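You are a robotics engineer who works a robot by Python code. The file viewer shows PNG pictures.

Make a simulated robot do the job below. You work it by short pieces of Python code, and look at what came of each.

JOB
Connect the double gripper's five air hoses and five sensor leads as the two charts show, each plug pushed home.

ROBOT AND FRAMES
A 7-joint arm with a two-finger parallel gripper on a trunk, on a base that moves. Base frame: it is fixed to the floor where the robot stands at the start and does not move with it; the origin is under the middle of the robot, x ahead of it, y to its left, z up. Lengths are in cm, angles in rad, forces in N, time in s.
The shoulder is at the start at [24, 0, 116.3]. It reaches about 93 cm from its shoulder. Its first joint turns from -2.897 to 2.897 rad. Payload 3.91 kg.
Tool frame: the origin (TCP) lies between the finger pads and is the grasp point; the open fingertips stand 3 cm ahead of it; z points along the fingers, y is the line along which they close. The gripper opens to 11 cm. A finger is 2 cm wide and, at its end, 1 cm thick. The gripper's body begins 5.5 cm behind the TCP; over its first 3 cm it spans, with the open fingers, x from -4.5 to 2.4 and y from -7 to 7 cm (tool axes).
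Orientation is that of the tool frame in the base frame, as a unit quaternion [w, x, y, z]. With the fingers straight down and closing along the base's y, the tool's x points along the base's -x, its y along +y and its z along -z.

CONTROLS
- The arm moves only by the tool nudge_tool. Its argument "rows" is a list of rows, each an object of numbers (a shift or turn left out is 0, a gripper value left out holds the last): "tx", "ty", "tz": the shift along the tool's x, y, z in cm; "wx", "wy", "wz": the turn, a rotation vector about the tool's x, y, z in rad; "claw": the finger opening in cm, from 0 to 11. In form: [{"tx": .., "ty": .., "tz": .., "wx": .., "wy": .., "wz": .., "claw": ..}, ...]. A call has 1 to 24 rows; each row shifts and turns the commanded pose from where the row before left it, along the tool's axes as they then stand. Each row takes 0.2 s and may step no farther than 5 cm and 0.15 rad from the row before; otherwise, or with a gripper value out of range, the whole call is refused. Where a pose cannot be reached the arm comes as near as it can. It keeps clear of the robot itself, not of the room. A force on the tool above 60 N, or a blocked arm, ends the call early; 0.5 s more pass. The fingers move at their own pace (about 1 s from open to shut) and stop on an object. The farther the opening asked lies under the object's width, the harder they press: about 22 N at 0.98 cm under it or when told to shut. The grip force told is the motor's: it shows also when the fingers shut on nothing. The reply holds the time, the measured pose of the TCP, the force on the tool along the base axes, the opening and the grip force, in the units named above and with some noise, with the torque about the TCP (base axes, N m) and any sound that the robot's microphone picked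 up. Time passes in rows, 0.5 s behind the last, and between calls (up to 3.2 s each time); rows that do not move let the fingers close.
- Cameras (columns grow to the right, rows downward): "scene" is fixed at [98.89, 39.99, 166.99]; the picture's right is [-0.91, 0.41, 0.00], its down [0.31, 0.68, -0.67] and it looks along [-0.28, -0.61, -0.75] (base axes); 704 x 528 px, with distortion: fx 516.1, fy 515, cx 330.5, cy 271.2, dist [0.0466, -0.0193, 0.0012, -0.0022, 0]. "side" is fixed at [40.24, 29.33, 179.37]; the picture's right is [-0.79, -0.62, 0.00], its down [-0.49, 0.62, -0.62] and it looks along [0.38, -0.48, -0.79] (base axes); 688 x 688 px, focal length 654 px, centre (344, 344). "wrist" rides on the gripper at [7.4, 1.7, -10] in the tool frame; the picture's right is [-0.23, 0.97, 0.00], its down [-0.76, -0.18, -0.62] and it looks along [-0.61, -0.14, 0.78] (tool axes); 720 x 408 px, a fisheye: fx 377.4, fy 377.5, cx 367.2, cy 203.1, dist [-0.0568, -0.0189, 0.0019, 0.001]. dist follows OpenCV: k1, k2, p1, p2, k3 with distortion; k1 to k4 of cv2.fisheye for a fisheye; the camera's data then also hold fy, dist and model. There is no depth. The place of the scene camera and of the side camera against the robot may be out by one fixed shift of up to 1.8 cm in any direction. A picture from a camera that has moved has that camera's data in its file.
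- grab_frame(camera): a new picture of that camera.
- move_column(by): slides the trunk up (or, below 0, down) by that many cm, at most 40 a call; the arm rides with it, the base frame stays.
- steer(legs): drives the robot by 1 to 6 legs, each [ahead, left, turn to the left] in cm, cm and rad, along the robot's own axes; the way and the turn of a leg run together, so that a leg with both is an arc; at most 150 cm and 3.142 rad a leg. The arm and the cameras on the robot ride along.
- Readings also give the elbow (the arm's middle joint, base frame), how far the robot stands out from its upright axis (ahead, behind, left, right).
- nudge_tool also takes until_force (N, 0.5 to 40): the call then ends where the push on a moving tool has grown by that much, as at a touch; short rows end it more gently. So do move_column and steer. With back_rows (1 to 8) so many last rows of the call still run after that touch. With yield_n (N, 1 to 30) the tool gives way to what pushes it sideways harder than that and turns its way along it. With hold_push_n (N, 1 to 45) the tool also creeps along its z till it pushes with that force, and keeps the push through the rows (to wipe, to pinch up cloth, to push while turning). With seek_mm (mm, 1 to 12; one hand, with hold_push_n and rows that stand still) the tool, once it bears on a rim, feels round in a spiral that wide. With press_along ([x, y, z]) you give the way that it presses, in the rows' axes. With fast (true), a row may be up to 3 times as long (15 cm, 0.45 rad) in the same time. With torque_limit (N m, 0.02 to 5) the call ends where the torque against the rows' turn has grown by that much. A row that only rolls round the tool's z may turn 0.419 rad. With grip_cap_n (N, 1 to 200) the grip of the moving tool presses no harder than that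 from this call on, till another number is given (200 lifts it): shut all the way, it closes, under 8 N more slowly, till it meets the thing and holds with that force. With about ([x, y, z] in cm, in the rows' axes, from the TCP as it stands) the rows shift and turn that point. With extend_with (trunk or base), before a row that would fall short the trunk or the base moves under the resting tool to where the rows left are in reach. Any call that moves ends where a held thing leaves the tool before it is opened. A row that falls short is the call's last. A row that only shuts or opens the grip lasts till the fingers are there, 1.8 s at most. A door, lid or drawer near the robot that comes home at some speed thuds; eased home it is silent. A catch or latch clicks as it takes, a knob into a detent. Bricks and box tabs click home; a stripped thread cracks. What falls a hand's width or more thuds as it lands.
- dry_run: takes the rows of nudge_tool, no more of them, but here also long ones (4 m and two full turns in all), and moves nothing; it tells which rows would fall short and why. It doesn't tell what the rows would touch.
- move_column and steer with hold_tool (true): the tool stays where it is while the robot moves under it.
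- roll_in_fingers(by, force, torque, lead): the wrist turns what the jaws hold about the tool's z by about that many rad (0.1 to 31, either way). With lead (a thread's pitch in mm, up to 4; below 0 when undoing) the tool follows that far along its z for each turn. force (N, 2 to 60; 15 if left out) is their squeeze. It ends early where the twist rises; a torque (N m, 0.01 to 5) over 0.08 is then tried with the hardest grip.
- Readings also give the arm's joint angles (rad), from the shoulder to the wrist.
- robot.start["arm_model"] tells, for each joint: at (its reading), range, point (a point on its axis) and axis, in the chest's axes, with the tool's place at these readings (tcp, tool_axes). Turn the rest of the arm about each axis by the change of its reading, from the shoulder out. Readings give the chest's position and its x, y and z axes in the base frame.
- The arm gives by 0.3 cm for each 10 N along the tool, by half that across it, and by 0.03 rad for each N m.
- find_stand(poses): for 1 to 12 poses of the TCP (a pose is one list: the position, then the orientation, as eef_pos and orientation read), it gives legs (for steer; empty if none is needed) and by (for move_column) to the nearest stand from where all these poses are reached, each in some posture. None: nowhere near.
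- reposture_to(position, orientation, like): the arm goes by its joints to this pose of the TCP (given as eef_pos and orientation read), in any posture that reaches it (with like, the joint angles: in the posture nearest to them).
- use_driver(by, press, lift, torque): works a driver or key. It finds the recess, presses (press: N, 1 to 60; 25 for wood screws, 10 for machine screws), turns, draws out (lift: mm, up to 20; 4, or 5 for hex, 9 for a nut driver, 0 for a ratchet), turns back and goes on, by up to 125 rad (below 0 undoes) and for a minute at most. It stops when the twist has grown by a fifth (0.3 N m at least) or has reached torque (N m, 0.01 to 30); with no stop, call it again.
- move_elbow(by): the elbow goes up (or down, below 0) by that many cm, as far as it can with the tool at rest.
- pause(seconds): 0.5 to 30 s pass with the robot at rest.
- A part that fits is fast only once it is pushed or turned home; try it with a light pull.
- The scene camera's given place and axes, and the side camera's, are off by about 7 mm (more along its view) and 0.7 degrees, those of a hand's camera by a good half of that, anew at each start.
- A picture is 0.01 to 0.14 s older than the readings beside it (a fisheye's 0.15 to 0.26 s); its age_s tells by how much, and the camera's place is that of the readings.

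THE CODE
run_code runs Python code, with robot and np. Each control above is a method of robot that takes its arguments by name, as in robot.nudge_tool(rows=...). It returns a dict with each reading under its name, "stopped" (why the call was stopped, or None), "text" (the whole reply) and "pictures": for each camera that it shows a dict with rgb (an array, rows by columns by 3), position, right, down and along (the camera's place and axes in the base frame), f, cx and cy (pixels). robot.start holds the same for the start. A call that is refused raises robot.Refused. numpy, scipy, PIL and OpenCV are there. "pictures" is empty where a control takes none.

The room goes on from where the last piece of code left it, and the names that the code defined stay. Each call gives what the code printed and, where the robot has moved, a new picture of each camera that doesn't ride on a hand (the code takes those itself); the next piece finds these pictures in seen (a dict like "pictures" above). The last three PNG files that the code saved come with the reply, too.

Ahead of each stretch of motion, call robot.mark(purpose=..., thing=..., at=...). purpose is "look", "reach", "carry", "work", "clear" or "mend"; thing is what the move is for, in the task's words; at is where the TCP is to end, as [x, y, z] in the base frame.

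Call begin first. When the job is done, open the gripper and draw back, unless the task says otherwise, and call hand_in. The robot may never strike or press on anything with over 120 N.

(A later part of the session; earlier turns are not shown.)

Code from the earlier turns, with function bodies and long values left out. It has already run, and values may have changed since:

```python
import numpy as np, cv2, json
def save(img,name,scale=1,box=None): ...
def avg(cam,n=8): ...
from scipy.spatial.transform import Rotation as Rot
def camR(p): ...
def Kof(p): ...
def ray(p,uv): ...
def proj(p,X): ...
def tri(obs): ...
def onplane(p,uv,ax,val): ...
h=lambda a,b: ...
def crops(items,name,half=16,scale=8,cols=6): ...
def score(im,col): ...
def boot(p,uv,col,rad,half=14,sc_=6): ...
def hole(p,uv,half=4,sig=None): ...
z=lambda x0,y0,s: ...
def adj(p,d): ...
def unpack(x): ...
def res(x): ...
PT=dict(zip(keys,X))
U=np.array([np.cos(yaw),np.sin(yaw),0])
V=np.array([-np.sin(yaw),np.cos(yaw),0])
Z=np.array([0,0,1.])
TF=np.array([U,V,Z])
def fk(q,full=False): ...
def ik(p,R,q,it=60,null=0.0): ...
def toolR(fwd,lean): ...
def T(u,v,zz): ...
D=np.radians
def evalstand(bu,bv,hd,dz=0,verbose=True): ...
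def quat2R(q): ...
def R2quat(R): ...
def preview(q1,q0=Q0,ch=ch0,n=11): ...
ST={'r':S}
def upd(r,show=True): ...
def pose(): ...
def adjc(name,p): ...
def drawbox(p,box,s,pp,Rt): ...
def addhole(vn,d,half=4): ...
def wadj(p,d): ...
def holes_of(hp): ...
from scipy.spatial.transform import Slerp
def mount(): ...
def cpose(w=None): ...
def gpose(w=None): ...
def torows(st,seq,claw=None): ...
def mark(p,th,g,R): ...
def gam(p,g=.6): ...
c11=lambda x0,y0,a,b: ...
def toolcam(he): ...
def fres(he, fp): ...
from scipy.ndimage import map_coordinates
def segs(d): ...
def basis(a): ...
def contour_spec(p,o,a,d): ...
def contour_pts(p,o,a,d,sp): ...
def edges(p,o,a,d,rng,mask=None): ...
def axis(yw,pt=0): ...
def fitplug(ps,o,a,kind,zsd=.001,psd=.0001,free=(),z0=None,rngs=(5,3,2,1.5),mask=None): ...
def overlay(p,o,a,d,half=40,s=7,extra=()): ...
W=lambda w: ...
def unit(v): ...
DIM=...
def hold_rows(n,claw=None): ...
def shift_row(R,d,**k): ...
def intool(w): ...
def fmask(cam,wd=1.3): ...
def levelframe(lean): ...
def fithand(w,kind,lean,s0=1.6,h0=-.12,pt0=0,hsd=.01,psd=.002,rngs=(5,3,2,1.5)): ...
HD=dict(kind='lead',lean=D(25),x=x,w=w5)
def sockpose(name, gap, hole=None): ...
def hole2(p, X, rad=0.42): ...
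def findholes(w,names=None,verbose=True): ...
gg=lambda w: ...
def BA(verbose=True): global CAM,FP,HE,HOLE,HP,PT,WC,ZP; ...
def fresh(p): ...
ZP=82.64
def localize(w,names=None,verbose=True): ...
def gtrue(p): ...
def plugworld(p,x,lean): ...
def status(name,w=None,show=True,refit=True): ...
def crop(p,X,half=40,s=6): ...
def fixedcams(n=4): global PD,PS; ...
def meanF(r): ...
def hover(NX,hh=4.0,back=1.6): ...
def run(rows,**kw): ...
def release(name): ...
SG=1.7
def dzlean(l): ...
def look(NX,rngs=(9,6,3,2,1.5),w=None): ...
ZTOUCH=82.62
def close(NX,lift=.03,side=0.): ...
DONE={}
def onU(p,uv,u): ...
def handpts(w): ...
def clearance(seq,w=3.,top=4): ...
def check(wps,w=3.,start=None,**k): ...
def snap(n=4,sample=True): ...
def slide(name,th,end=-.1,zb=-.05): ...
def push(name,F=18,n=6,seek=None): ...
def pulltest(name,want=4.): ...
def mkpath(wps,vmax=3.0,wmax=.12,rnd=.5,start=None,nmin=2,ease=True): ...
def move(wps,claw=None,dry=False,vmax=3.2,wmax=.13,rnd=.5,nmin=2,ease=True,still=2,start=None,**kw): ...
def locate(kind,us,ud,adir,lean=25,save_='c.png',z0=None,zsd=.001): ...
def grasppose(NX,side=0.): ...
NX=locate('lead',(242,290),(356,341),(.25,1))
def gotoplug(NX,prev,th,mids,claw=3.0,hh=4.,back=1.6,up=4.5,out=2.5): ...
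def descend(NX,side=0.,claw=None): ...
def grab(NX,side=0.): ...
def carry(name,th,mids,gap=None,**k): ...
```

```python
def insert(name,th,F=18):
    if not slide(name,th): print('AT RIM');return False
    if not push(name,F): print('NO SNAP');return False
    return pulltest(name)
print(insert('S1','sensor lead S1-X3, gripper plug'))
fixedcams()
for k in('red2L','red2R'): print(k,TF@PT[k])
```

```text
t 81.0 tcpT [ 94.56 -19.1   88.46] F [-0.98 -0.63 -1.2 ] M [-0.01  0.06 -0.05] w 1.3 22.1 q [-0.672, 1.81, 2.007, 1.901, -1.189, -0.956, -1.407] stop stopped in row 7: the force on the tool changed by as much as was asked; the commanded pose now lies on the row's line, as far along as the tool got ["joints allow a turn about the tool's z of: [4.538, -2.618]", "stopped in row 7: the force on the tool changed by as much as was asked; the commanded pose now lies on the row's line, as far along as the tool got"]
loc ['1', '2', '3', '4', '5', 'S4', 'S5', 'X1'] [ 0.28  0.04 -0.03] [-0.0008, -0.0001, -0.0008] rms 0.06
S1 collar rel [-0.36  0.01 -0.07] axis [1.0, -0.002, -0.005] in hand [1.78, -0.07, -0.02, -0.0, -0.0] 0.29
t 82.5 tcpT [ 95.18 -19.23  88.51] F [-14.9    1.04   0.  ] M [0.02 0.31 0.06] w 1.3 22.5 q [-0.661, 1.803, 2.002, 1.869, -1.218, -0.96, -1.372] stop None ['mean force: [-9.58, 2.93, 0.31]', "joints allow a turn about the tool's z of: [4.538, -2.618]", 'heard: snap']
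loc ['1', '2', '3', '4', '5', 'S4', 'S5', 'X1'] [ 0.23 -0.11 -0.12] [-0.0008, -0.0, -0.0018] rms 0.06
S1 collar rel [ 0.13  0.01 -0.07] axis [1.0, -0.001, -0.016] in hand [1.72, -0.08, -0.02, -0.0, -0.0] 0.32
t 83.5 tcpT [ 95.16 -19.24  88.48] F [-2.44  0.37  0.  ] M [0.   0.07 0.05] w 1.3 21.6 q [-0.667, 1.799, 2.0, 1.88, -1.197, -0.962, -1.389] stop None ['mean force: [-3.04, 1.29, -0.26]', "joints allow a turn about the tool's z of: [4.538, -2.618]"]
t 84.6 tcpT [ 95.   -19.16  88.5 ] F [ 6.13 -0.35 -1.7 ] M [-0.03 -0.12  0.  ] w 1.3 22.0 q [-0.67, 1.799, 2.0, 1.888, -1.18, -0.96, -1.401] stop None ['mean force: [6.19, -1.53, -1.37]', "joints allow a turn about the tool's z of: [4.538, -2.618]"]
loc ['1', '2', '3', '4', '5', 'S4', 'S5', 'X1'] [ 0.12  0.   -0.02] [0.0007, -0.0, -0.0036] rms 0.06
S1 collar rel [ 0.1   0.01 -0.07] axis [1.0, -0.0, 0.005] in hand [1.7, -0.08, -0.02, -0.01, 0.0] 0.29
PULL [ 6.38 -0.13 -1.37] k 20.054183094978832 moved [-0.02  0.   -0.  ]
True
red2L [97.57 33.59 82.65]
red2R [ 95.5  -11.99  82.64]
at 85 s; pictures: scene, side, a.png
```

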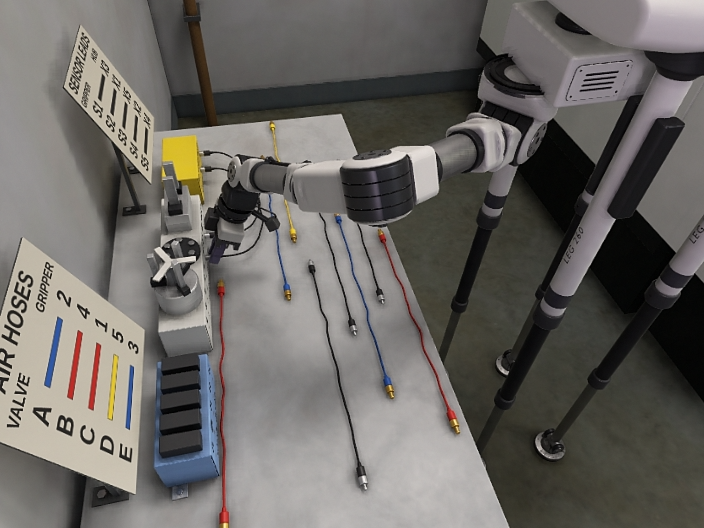

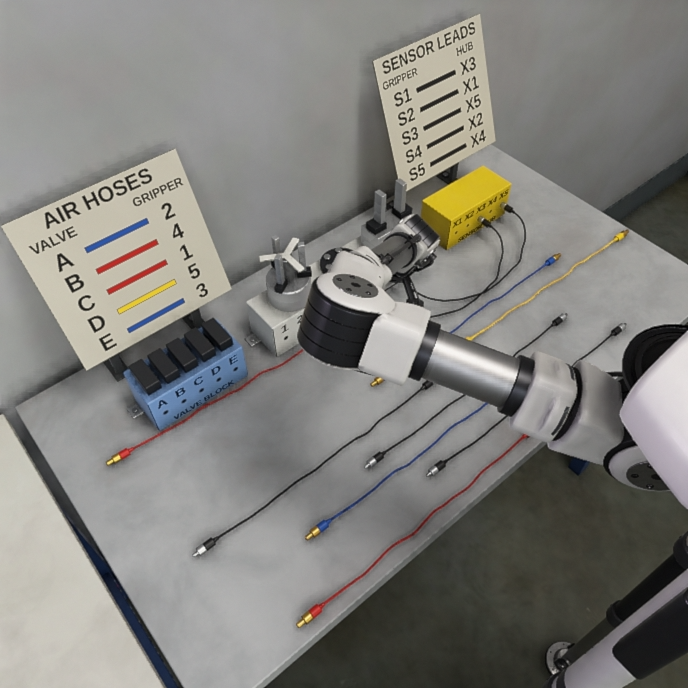

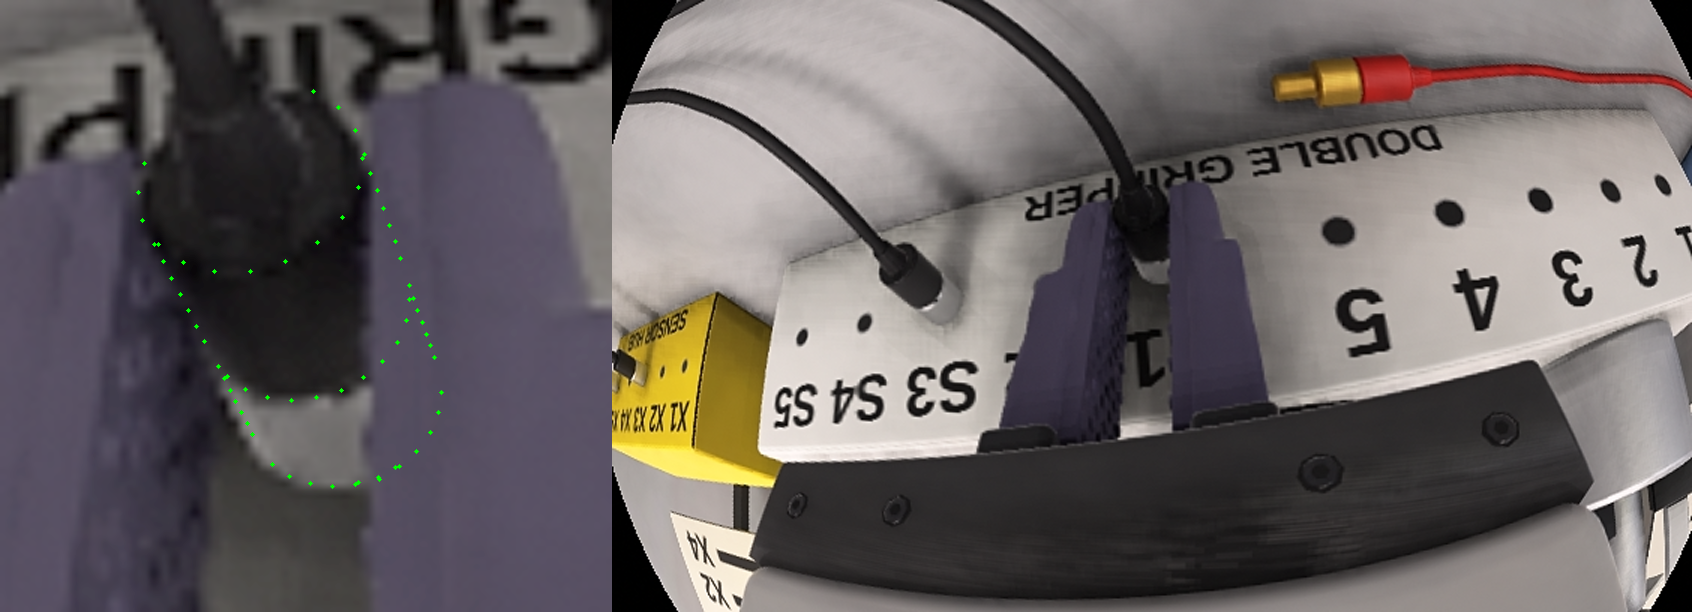

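```python
NX=locate('hose',None,h(250,907),(.05,1),lean=8)
for l in(5,8,12): NX['lean']=D(l);clearance([grasppose(NX)],3.0)
NX['lean']=D(8)
gotoplug(NX,'sensor lead S1-X3, gripper plug','red hose B-4, valve plug',[(T(88,-5,91.5),toolR(U+V*.5,D(20))),(T(90,20,91),toolR(U*.2+V,D(10)))],hh=3.2,back=.3)
```

```text
located [97.09 35.78 82.64] [-0.2   0.98 -0.  ] 0.33
clear [((0.42, 0), ('cam', 'coil')), ((2.54, 0), ('cam', 'valve')), ((2.66, 0), ('wrist', 'chart')), ((3.0, 0), ('neck', 'coil'))] of 1
clear [((-0.01, 0), ('cam', 'coil')), ((2.08, 0), ('cam', 'valve')), ((2.34, 0), ('neck', 'coil')), ((2.42, 0), ('wrist', 'chart'))] of 1
clear [((-0.58, 0), ('cam', 'coil')), ((1.41, 0), ('cam', 'valve')), ((1.46, 0), ('neck', 'coil')), ((2.1, 0), ('wrist', 'chart'))] of 1
clear [((0.4, 23), ('finger', 'valve')), ((0.56, 23), ('tip', 'valve')), ((0.99, 23), ('finger', 'coil')), ((1.29, 0), ('tip', 'grip'))] of 29
NOT MOVED
at 85 s; pictures: c.png
```

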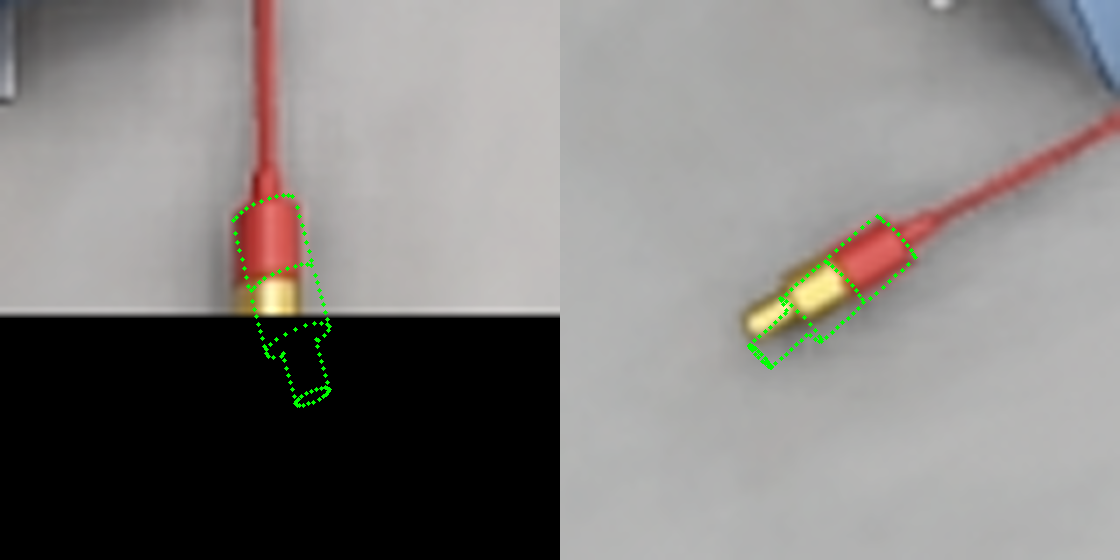

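```python
def cmaps(p,col):
    f=p['rgb'].astype(np.float32);R,G,B_=f[...,0],f[...,1],f[...,2];sg=lambda x,t,w:1/(1+np.exp(-np.clip((x-t)/w,-30,30)))
    brass=sg((G-B_)/(G+25),.22,.05)*sg(G/(R+1),.6,.04)
    bootm={'red':sg((R-G)/(R+25),.42,.06),'blue':sg((B_-R)/(B_+25),.3,.06),'yellow':sg((G-B_)/(G+25),.45,.06)*sg(G/(R+1),.8,.02),'black':sg(-f.max(2),-95,10)}[col]
    if col=='black':
        g=f.mean(2);bg=cv2.medianBlur(p['rgb'],21).astype(np.float32).mean(2);return bootm,np.clip(np.abs(g-bg)/45,0,1)*(1-bootm)*.7
    return bootm,brass
def regionfit(ps,o,a,kind,col,span=.8,yspan=.5):
    d=DIM[kind];L=d['Lc']+d['Lb'];maps=[cmaps(p,col) for p in ps]
    S_=[(s,l,1,0) for s in np.linspace(-L+.15,-d['Lc']-.2,4) for l in(-.5,0,.5)]+[(s,l,-.5,1) for s in np.linspace(-d['Lc']+.3,-.1,3) for l in(-.5,0,.5)]+[(s,l,0,1) for s in(.45*d['Lp'],.85*d['Lp']) for l in(-.15,.15)]
    S_+=[(s,0,1,0) for s in(-L-.4,-L-.8,-L-1.2,-L-1.7)]+[(s,l,-.6,-.6) for s in np.linspace(-L+.2,-.2,5) for l in(-.92,.92)]+[(.85*d['Lp'],l,-.5,-.7) for l in(-.65,.65)]+[(d['Lp']+.5,0,-.5,-.7)]
    S_=np.array(S_);c0=o-1.6*a;y0=np.arctan2(a[1],a[0]);best=(-1e9,)
    for sp,ys,n in((span,yspan,11),(span/4,yspan/4,7)):
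        gx,gy=np.meshgrid(np.linspace(-sp,sp,n),np.linspace(-sp,sp,n));C=c0+np.c_[gx.ravel(),gy.ravel(),0*gx.ravel()]
        for yw in y0+np.linspace(-ys,ys,n):
            ax_=axis(yw,np.arcsin(a[2]));tot=np.zeros(len(C))
            for p,(m1,m2) in zip(ps,maps):
                e=unit(np.cross(ax_,p['position']-c0));Q=C[:,None]+(S_[:,0:1]+1.6)*ax_+S_[:,1:2]*e;u=proj(p,Q.reshape(-1,3))
                tot+=(map_coordinates(m1,[u[:,1],u[:,0]],order=1).reshape(len(C),-1)*S_[:,2]+map_coordinates(m2,[u[:,1],u[:,0]],order=1).reshape(len(C),-1)*S_[:,3]).sum(1)
            i=tot.argmax()
            if tot[i]>best[0]: best=(tot[i],C[i],yw)
        c0,y0=best[1],best[2]
    a=axis(y0,np.arcsin(a[2]));return c0+1.6*a,a,best[0]
def locate(col,us,ud,adir,lean=25,z0=None,zsd=.001,b=None,use=(1,1)):
    kind='lead' if col=='black' else 'hose'
    fixedcams();z0=z0 or ZP
    if b is None: ps=[p for p,u in((PS,us),(PD,ud)) if u is not None];b=np.mean([onplane(p,u,2,z0) for p,u in((PS,us),(PD,ud)) if u is not None],0)
    else: ps=[p for p,k in zip((PS,PD),use) if k];b=np.r_[b[:2],z0]
    a=unit(T(adir[0],adir[1],0));o,a,s=regionfit(ps,b+2.03*a,a,kind,col);print('region',TF@o,TF@a,round(s,1))
    if kind=='lead': o,a,dd,e=fitplug(ps,o,a,kind,rngs=(2,1.5,1),zsd=zsd);print('edge',TF@o,TF@a,round(e,2))
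    save(np.hstack([overlay(p,o,a,DIM[kind],40,7) for p in(PS,PD)]),'c.png')
    return dict(o=o,a=a,kind=kind,col=col,lean=D(lean))
def look(NX,rngs=(3,2,1.5),w=None,span=.8):
    w=w or snap();p,d,n=localize(w)
    o,a,s=regionfit([p],NX['o'],NX['a'],NX['kind'],NX['col'],span,.25);print('region',TF@o,TF@a,round(s,1))
    o,a,dd,e=fitplug([fresh(p)],o,a,NX['kind'],z0=NX['o'][2],rngs=rngs);print('plug',TF@o,TF@a,round(e,2),'moved',TF@(o-NX['o']))
    save(np.hstack([overlay(p,o,a,dd,51,6),cv2.resize(w['rgb'],None,fx=1.5,fy=1.5,interpolation=cv2.INTER_CUBIC)]),'a.png')
    NX.update(o=o,a=a,p=p,e=e);return NX
NX=locate('red',None,None,(.05,1),lean=6,b=PT['red2L'])
clearance([grasppose(NX)],3.0)
```

```text
region [97.66 35.68 82.64] [0.05 1.   0.  ] 42.6
clear [((2.08, 0), ('cam', 'coil')), ((2.67, 0), ('neck', 'coil')), ((3.05, 0), ('wrist', 'chart')), ((3.18, 0), ('cam', 'valve'))] of 1
at 85 s; pictures: c.png
```

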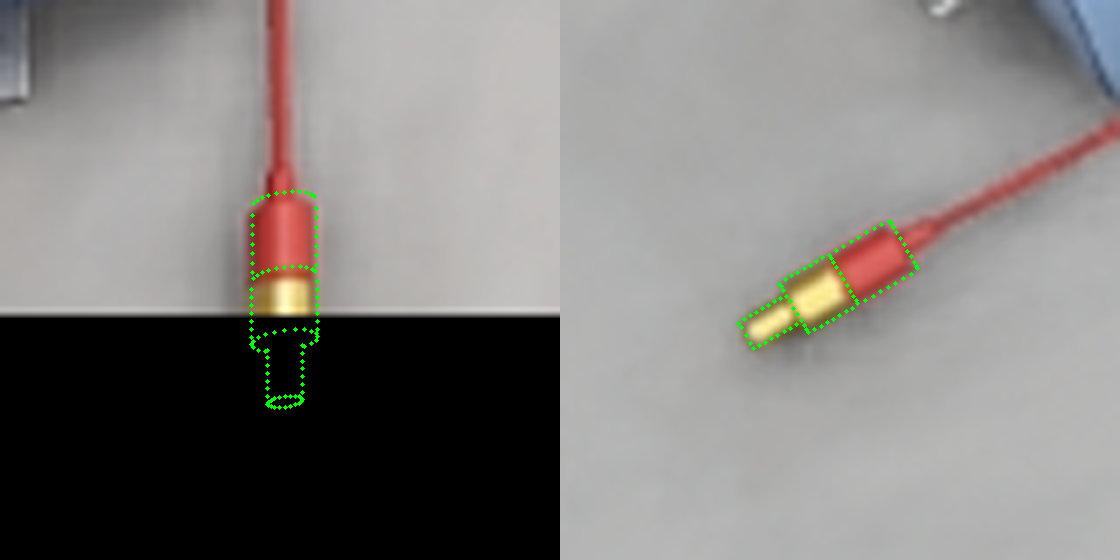

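```python
NX['lean']=D(9);clearance([grasppose(NX)],3.0)
def gotoplug(NX,prev,th,mids,claw=3.0,hh=3.,back=1.,up=4.5,out=2.5,pre=None):
    g,R=gpose();gh,Rh=hover(NX,hh,back)
    wps=[(g+Z*up-U*out,R)]+mids+[(gh+(Z*2-NX['a']*1.0 if pre is None else pre),Rh),(gh,Rh)]
    c=check(wps,claw)
    if c<.5 or not move(wps,dry=True): print('NOT MOVED');return False
    if prev: release(prev)
    mark('reach',th,*grasppose(NX))
    r=move(wps,claw=lambda i,n:claw if i>4 else None,vmax=3.6)
    look(NX);return not r['stopped']
gotoplug(NX,'sensor lead S1-X3, gripper plug','red hose B-4, valve plug',[(T(89,0,90.5),toolR(U+V*.6,D(19))),(T(91,27,89.5),toolR(U*.2+V,D(10)))],hh=3.,back=.2,pre=Z*2-U*1.5)
```

```text
clear [((1.92, 0), ('cam', 'coil')), ((2.04, 0), ('neck', 'coil')), ((2.81, 0), ('cam', 'valve')), ((2.96, 0), ('neck', 'valve'))] of 1
clear [((1.29, 0), ('tip', 'grip')), ((1.41, 0), ('tip', 'flange')), ((2.27, 0), ('finger', 'grip')), ((2.36, 22), ('finger', 'valve'))] of 28
21 rows
every row is in reach
t 85.8 tcpT [ 95.02 -19.16  88.5 ] F [-1.28  0.22 -0.1 ] M [-0.01 -0.01  0.  ] w 2.63 0.0 q [-0.67, 1.798, 2.0, 1.887, -1.18, -0.962, -1.4] stop None ['mean force: [-0.4, 0.12, -0.19]', "joints allow a turn about the tool's z of: [4.538, -2.618]"]
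t 90.5 tcpT [97.58 33.22 88.61] F [-0.26  0.25  0.3 ] M [ 0.02 -0.03 -0.01] w 3.02 0.1 q [-0.895, 1.559, 1.908, 0.588, -1.693, -1.328, -1.215] stop None ['mean force: [0.63, 0.18, 0.12]', "joints allow a turn about the tool's z of: [4.189, -1.745]"]
  G [97.55 33.8  85.89] err [-0.01  0.02  0.25] rot err [0.003, 0.009, -0.007] 21 rows
no holes
region [97.54 36.04 82.64] [0.07 1.   0.  ] 27.8
plug [97.55 35.82 82.64] [ 0.06  1.   -0.  ] 0.27 moved [-0.11  0.14 -0.  ]
at 91 s; pictures: scene, side, a.png
```

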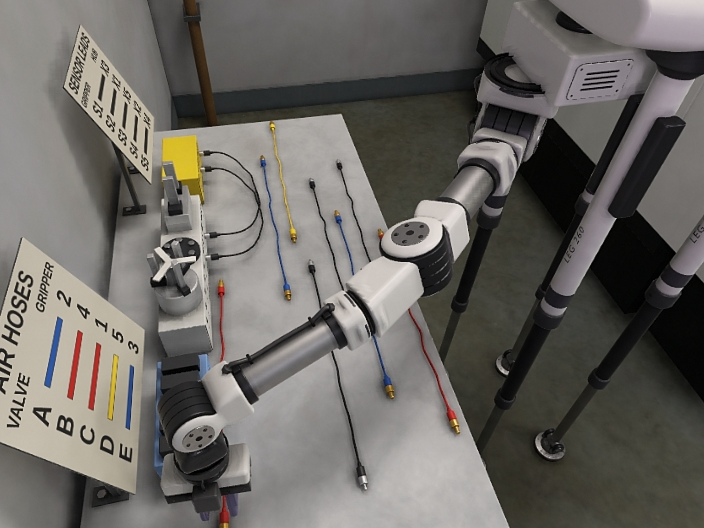

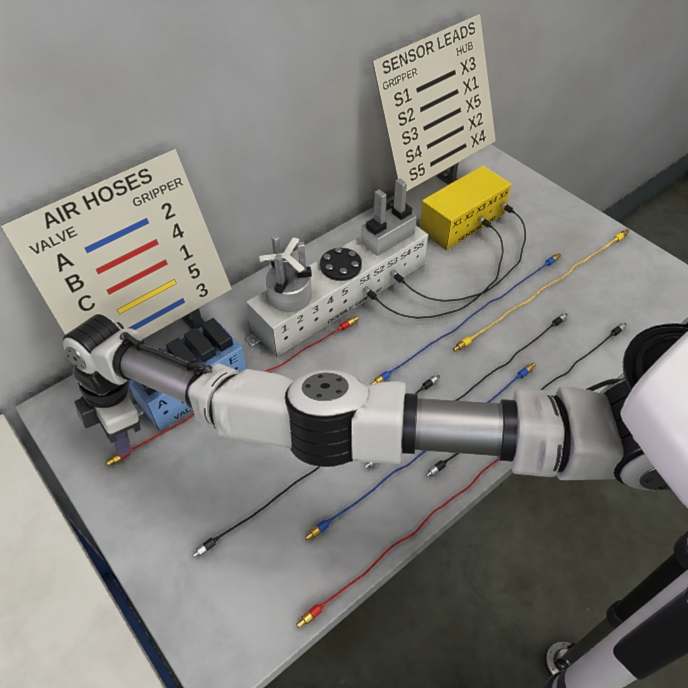

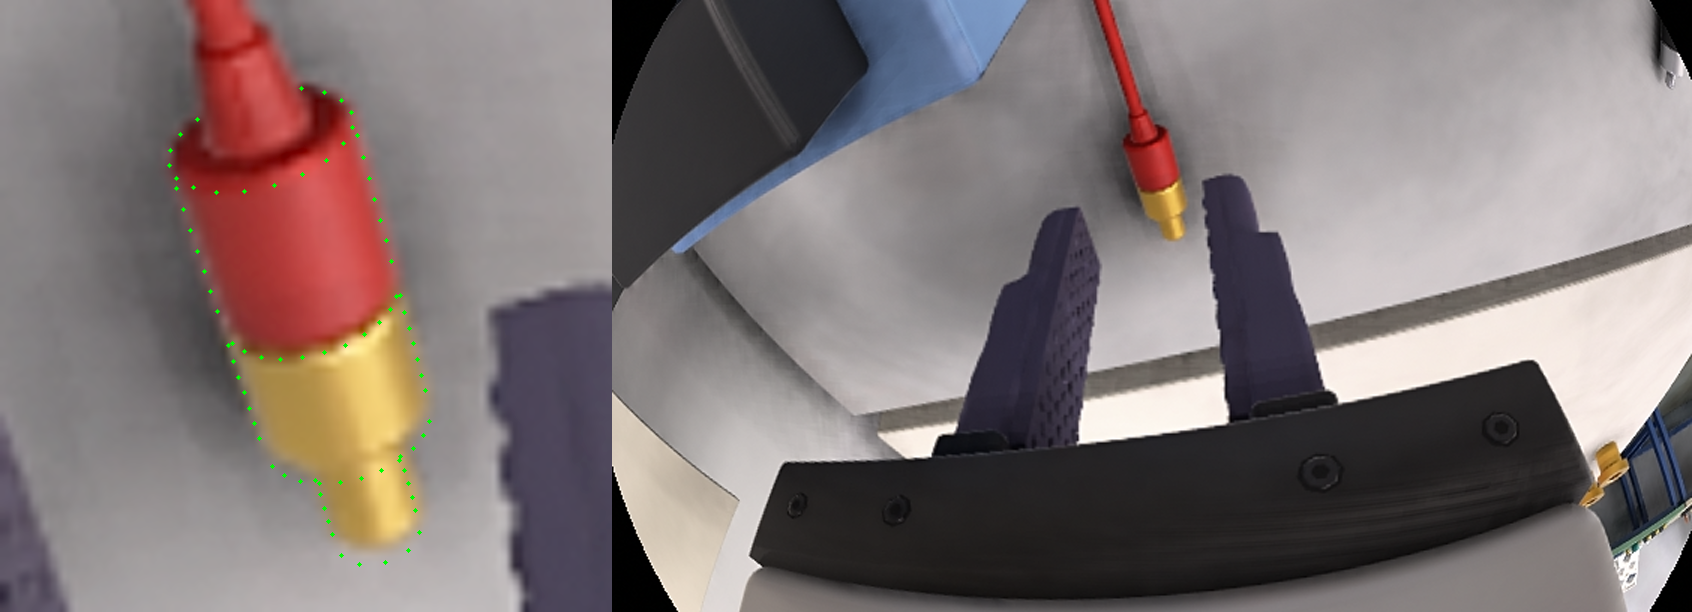

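```python
DIM['hose'].update(Lp=1.1,Lc=1.24)
if grab(NX):
    g,R=gpose();l=D(9)
    ok=carry('B','red hose B-4, valve plug',lambda g1,R1:[(g+Z*5-U*4.5,R),(T(70,31,108),toolR(V+.25*U,l)),(T(76,23,101),toolR(V*.6+U,l)),(g1-U*3.5+Z*1.2,R1)])
```

```text
t 93.5 tcpT [97.37 33.78 85.09] F [0.8  0.08 0.4 ] M [-0.    0.01  0.  ] w 3.02 0.0 q [-0.869, 1.491, 1.892, 0.508, -1.667, -1.283, -1.178] stop stopped in row 12: the force on the tool changed by as much as was asked; the commanded pose now lies on the row's line, as far along as the tool got ["joints allow a turn about the tool's z of: [4.189, -1.745]", "stopped in row 12: the force on the tool changed by as much as was asked; the commanded pose now lies on the row's line, as far along as the tool got"]
  touch G [97.25 34.23 82.46] aim [97.45 34.12 82.37]
t 94.8 tcpT [97.43 33.68 85.09] F [-0.14  0.17  0.5 ] M [-0.01  0.03 -0.01] w 1.32 21.9 q [-0.867, 1.492, 1.892, 0.51, -1.667, -1.285, -1.182] stop None ['mean force: [-0.14, 0.19, 0.34]', "joints allow a turn about the tool's z of: [4.189, -1.745]"]
in hand [ 1.76 -0.06  0.23  0.   -0.  ] 0.23 G [97.4  34.1  82.39]
clear [((2.28, 31), ('body', 'coil')), ((2.75, 31), ('tip', 'valve')), ((2.83, 0), ('neck', 'coil')), ((3.04, 31), ('finger', 'valve'))] of 32
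24 rows
every row is in reach
t 100.1 tcpT [93.82 21.33 88.55] F [-0.35 -0.28  0.3 ] M [-0.02 -0.05 -0.01] w 1.32 22.6 q [-1.246, 1.513, 1.71, 1.361, -1.524, -1.264, -0.129] stop None ["joints allow a turn about the tool's z of: [3.142, -2.793]"]
t 100.5 tcpT [93.82 21.33 88.56] F [-0.82  1.35 -0.1 ] M [0.02 0.   0.03] w 1.32 21.5 q [-1.246, 1.515, 1.71, 1.361, -1.524, -1.264, -0.131] stop None ['mean force: [-0.16, 0.26, -0.22]', "joints allow a turn about the tool's z of: [3.142, -2.793]"]
  G [94.14 21.32 85.63] err [-0.1  -0.01 -0.07] rot err [-0.001, -0.002, 0.005] 24 rows
loc ['A', 'D', 'E'] [0.36 0.05 0.12] [0.0007, -0.0002, -0.0005] rms 0.05
B collar rel [-1.79  0.04  0.06] axis [1.0, 0.004, 0.003] in hand [1.71, -0.04, 0.23, 0.0, -0.0] 0.25
at 101 s; pictures: scene, side, b.png, a.png
```

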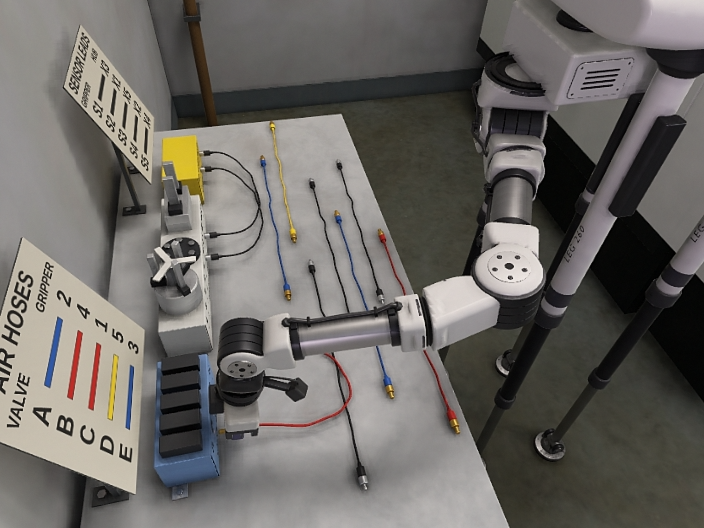

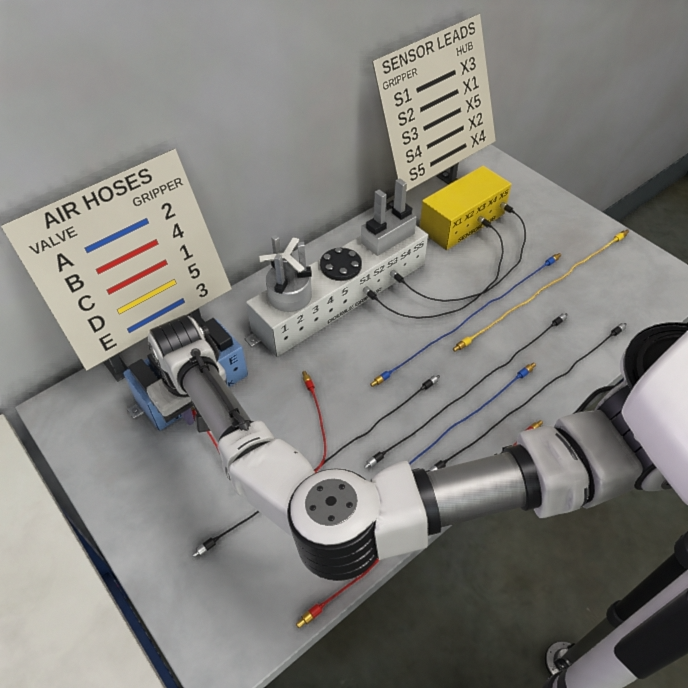

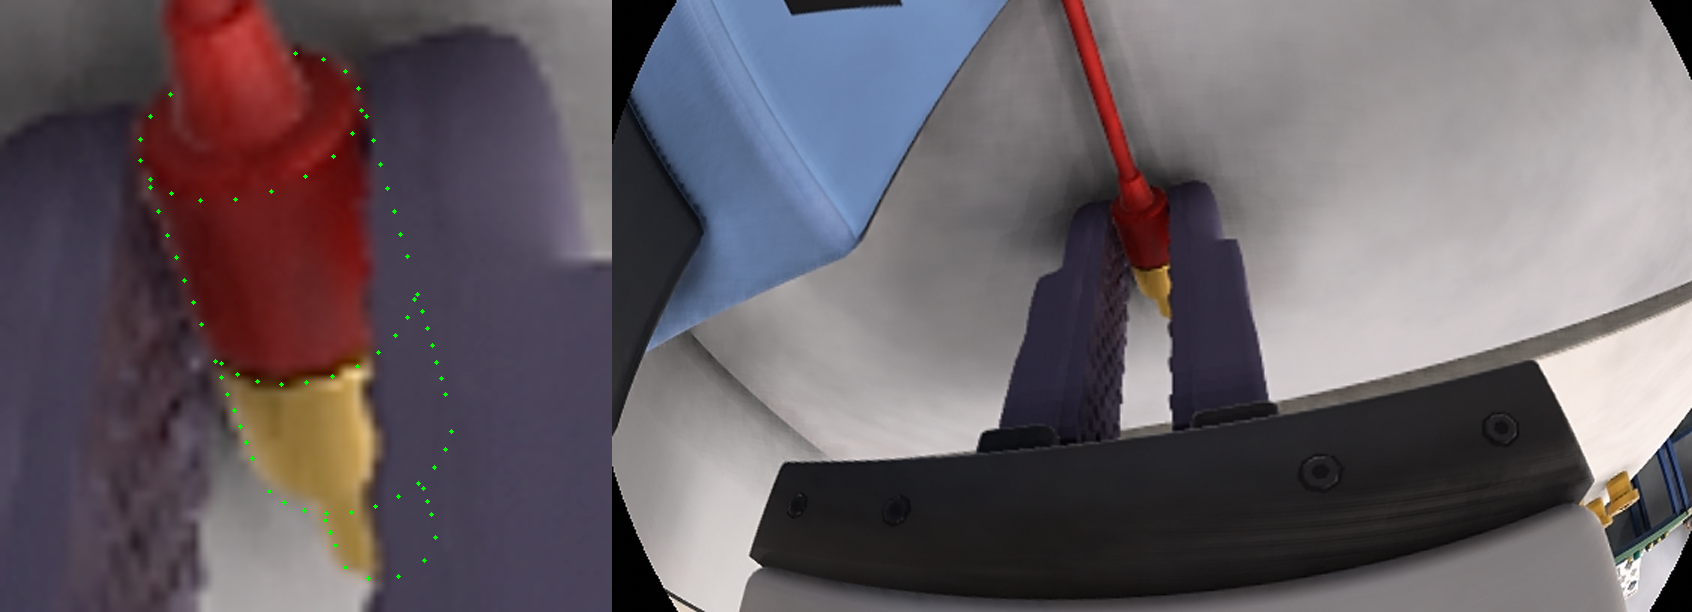

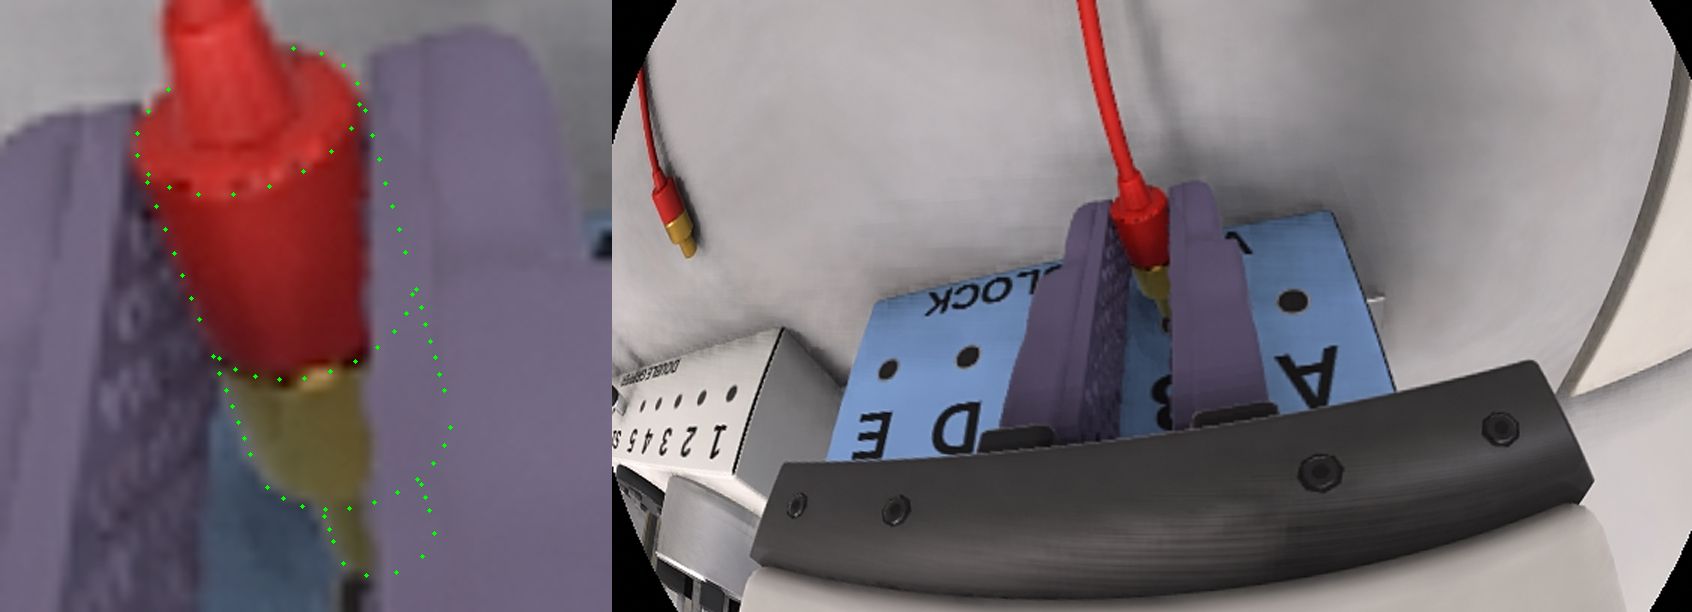

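```python
print(insert('B','red hose B-4, valve plug',F=20))
```

```text
t 103.3 tcpT [95.11 21.36 88.45] F [-0.7   0.36  0.4 ] M [0.   0.03 0.05] w 1.32 22.0 q [-1.201, 1.504, 1.7, 1.295, -1.527, -1.276, -0.101] stop stopped in row 9: the force on the tool changed by as much as was asked; the commanded pose now lies on the row's line, as far along as the tool got ["joints allow a turn about the tool's z of: [2.967, -2.967]", "stopped in row 9: the force on the tool changed by as much as was asked; the commanded pose now lies on the row's line, as far along as the tool got"]
loc ['A', 'D', 'E', '1', '2'] [0.22 0.   0.06] [-0.0004, -0.0002, -0.0008] rms 0.09
B collar rel [-0.45 -0.01 -0.09] axis [1.0, -0.003, -0.003] in hand [1.7, -0.06, 0.23, -0.0, -0.0] 0.22
t 105.0 tcpT [95.74 21.45 88.38] F [-16.07  -1.49   1.7 ] M [-0.04  0.35 -0.02] w 1.32 21.6 q [-1.171, 1.501, 1.695, 1.253, -1.529, -1.292, -0.087] stop None ['mean force: [-10.76, 2.12, 1.05]', "joints allow a turn about the tool's z of: [2.967, -2.967]", 'heard: snap']
loc ['A', 'D', 'E', '1', '2'] [ 0.17 -0.1   0.03] [-0.0021, -0.0002, -0.0006] rms 0.11
B collar rel [ 0.1  -0.   -0.06] axis [1.0, -0.003, -0.015] in hand [1.69, -0.06, 0.23, -0.0, -0.0] 0.22
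t 106.0 tcpT [95.7  21.45 88.34] F [-2.69  0.11  2.4 ] M [0.02 0.06 0.02] w 1.32 22.3 q [-1.185, 1.497, 1.691, 1.271, -1.522, -1.279, -0.093] stop None ['mean force: [-2.89, 1.59, 1.78]', "joints allow a turn about the tool's z of: [2.967, -2.967]"]
t 107.1 tcpT [95.66 21.24 88.4 ] F [8.37 3.33 0.8 ] M [ 0.04 -0.19  0.06] w 1.32 21.7 q [-1.196, 1.494, 1.689, 1.288, -1.513, -1.267, -0.101] stop None ['mean force: [8.31, 0.61, 1.08]', "joints allow a turn about the tool's z of: [2.967, -2.967]"]
loc ['A', 'D', 'E', '1', '2'] [ 0.25  0.01 -0.1 ] [0.0, -0.0001, -0.001] rms 0.09
B collar rel [ 0.1  -0.   -0.09] axis [1.0, -0.002, 0.013] in hand [1.7, -0.05, 0.23, -0.0, 0.0] 0.22
PULL [7.97 2.43 1.08] k 20.590114561329624 moved [ 0.   -0.   -0.03]
True
at 107 s; pictures: scene, side, a.png
```

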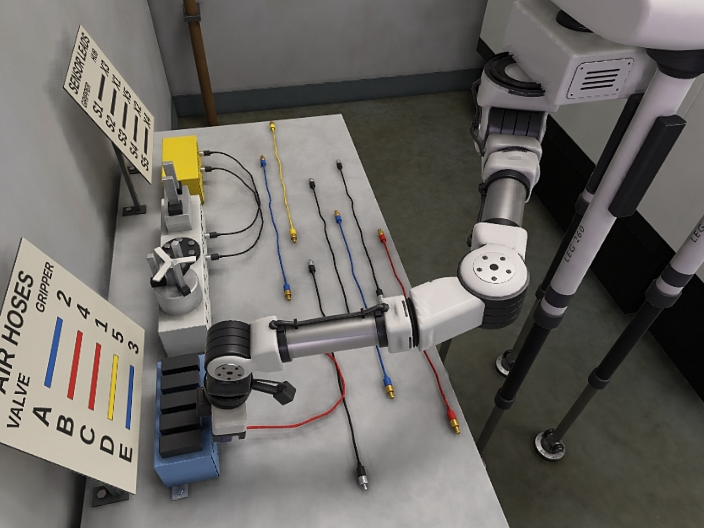

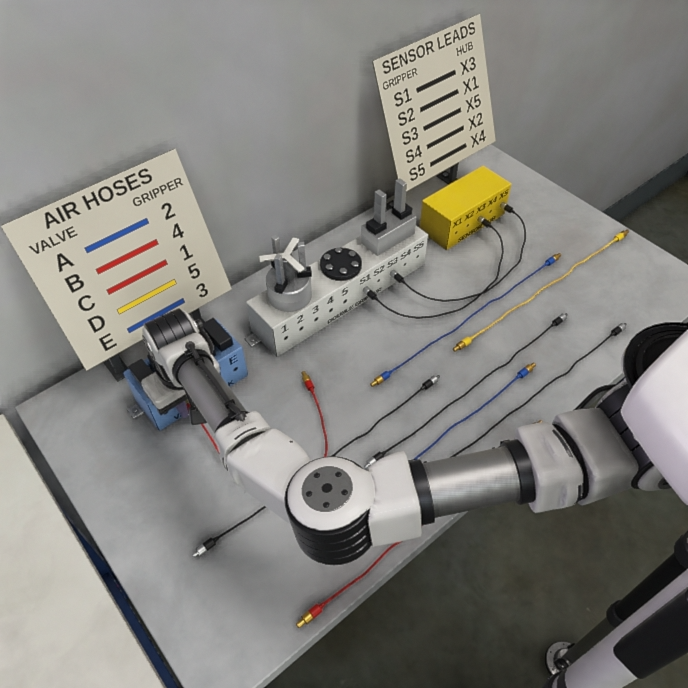

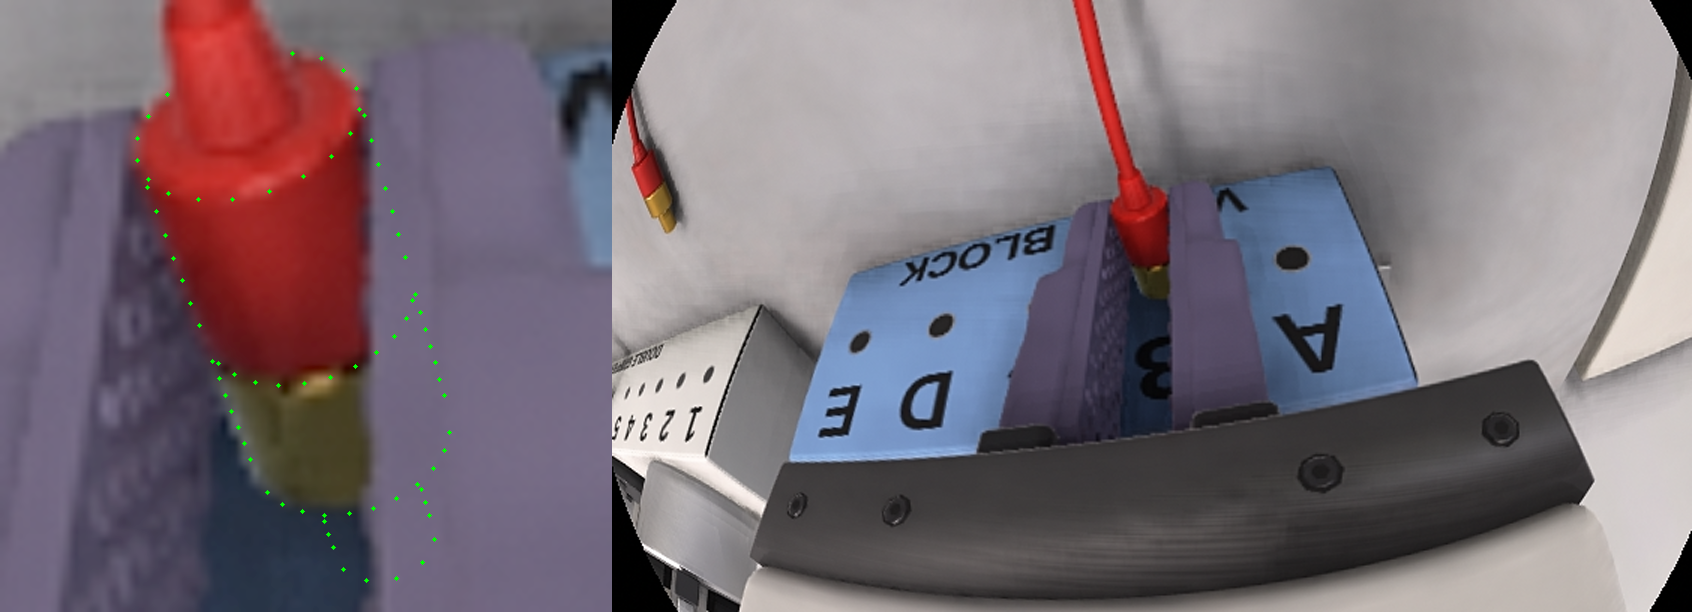

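```python
def pulltest(name,want=5.):
    Rn=gtrue(ST['p'])[1];rel0=ST['rel'].copy();F0=(TF@ST['r']['ft_force'])[0];d=(want-F0)/23.5
    r=run([shift_row(Rn,-U*d*k) for k in(.3,.3,.25,.15)]+hold_rows(3));F=meanF(r)
    rel=status(name)
    if F[0]<2.8 and abs(rel[0]-rel0[0])<.12: r=run([shift_row(Rn,-U*(want-F[0])/22)]+hold_rows(3));F=meanF(r);rel=status(name)
    print('PULL',F,'moved',rel-rel0)
    ok=F[0]>2.5 and abs(rel[0]-rel0[0])<.12;DONE[name]=(ok,round(float(rel[0]),2),round(float(F[0]),1));return ok
NX=locate('red',None,(310,386),(.85,-.5))
o,a,s=regionfit([ST['p'],PD],NX['o'],NX['a'],'hose','red');print(TF@o,TF@a,s)
NX.update(o=o,a=a);clearance([grasppose(NX)])
g,R=gpose()
gotoplug(NX,'red hose B-4, valve plug','red hose B-4, gripper plug',[(T(89,12,90),toolR(U-.2*V,D(17)))])
```

```text
region [90.94  1.   82.64] [ 0.96 -0.29  0.  ] 23.0
[90.86  1.06 82.64] [ 0.96 -0.29  0.  ] 50.58051435259404
clear [((7.19, 0), ('body', 'valve')), ((7.23, 0), ('tip', 'grip')), ((7.82, 0), ('body', 'grip')), ((8.16, 0), ('finger', 'grip'))] of 1
clear [((1.4, 0), ('tip', 'valve')), ((1.73, 0), ('finger', 'valve')), ((2.4, 0), ('tip', 'coil')), ((2.68, 0), ('body', 'coil'))] of 13
13 rows
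every row is in reach
t 108.3 tcpT [95.67 21.21 88.39] F [0.54 0.33 0.  ] M [-0.01 -0.    0.  ] w 2.63 0.1 q [-1.196, 1.492, 1.688, 1.286, -1.511, -1.269, -0.101] stop None ['mean force: [0.53, 0.19, 0.43]', "joints allow a turn about the tool's z of: [2.967, -2.967]"]
t 111.2 tcpT [86.63  2.16 88.31] F [ 0.24 -1.07 -0.2 ] M [ 0.   -0.01  0.02] w 3.02 0.0 q [-1.435, 1.422, 1.758, 2.072, -1.189, -1.089, -0.414] stop None ['mean force: [0.45, -0.02, -0.59]', "joints allow a turn about the tool's z of: [3.665, -3.142]"]
  G [87.66  1.87 85.63] err [-0.62  0.04 -0.01] rot err [0.002, 0.016, -0.006] 12 rows
loc ['C', 'D', 'E', '2'] [0.26 0.01 0.02] [-0.0004, -0.0001, -0.0] rms 0.05
region [91.29  0.92 82.64] [ 0.96 -0.29  0.  ] 26.9
plug [91.35  0.93 82.64] [ 0.96 -0.28  0.  ] 0.31 moved [ 0.49 -0.13 -0.  ]
at 111 s; pictures: scene, side, c.png, a.png
```

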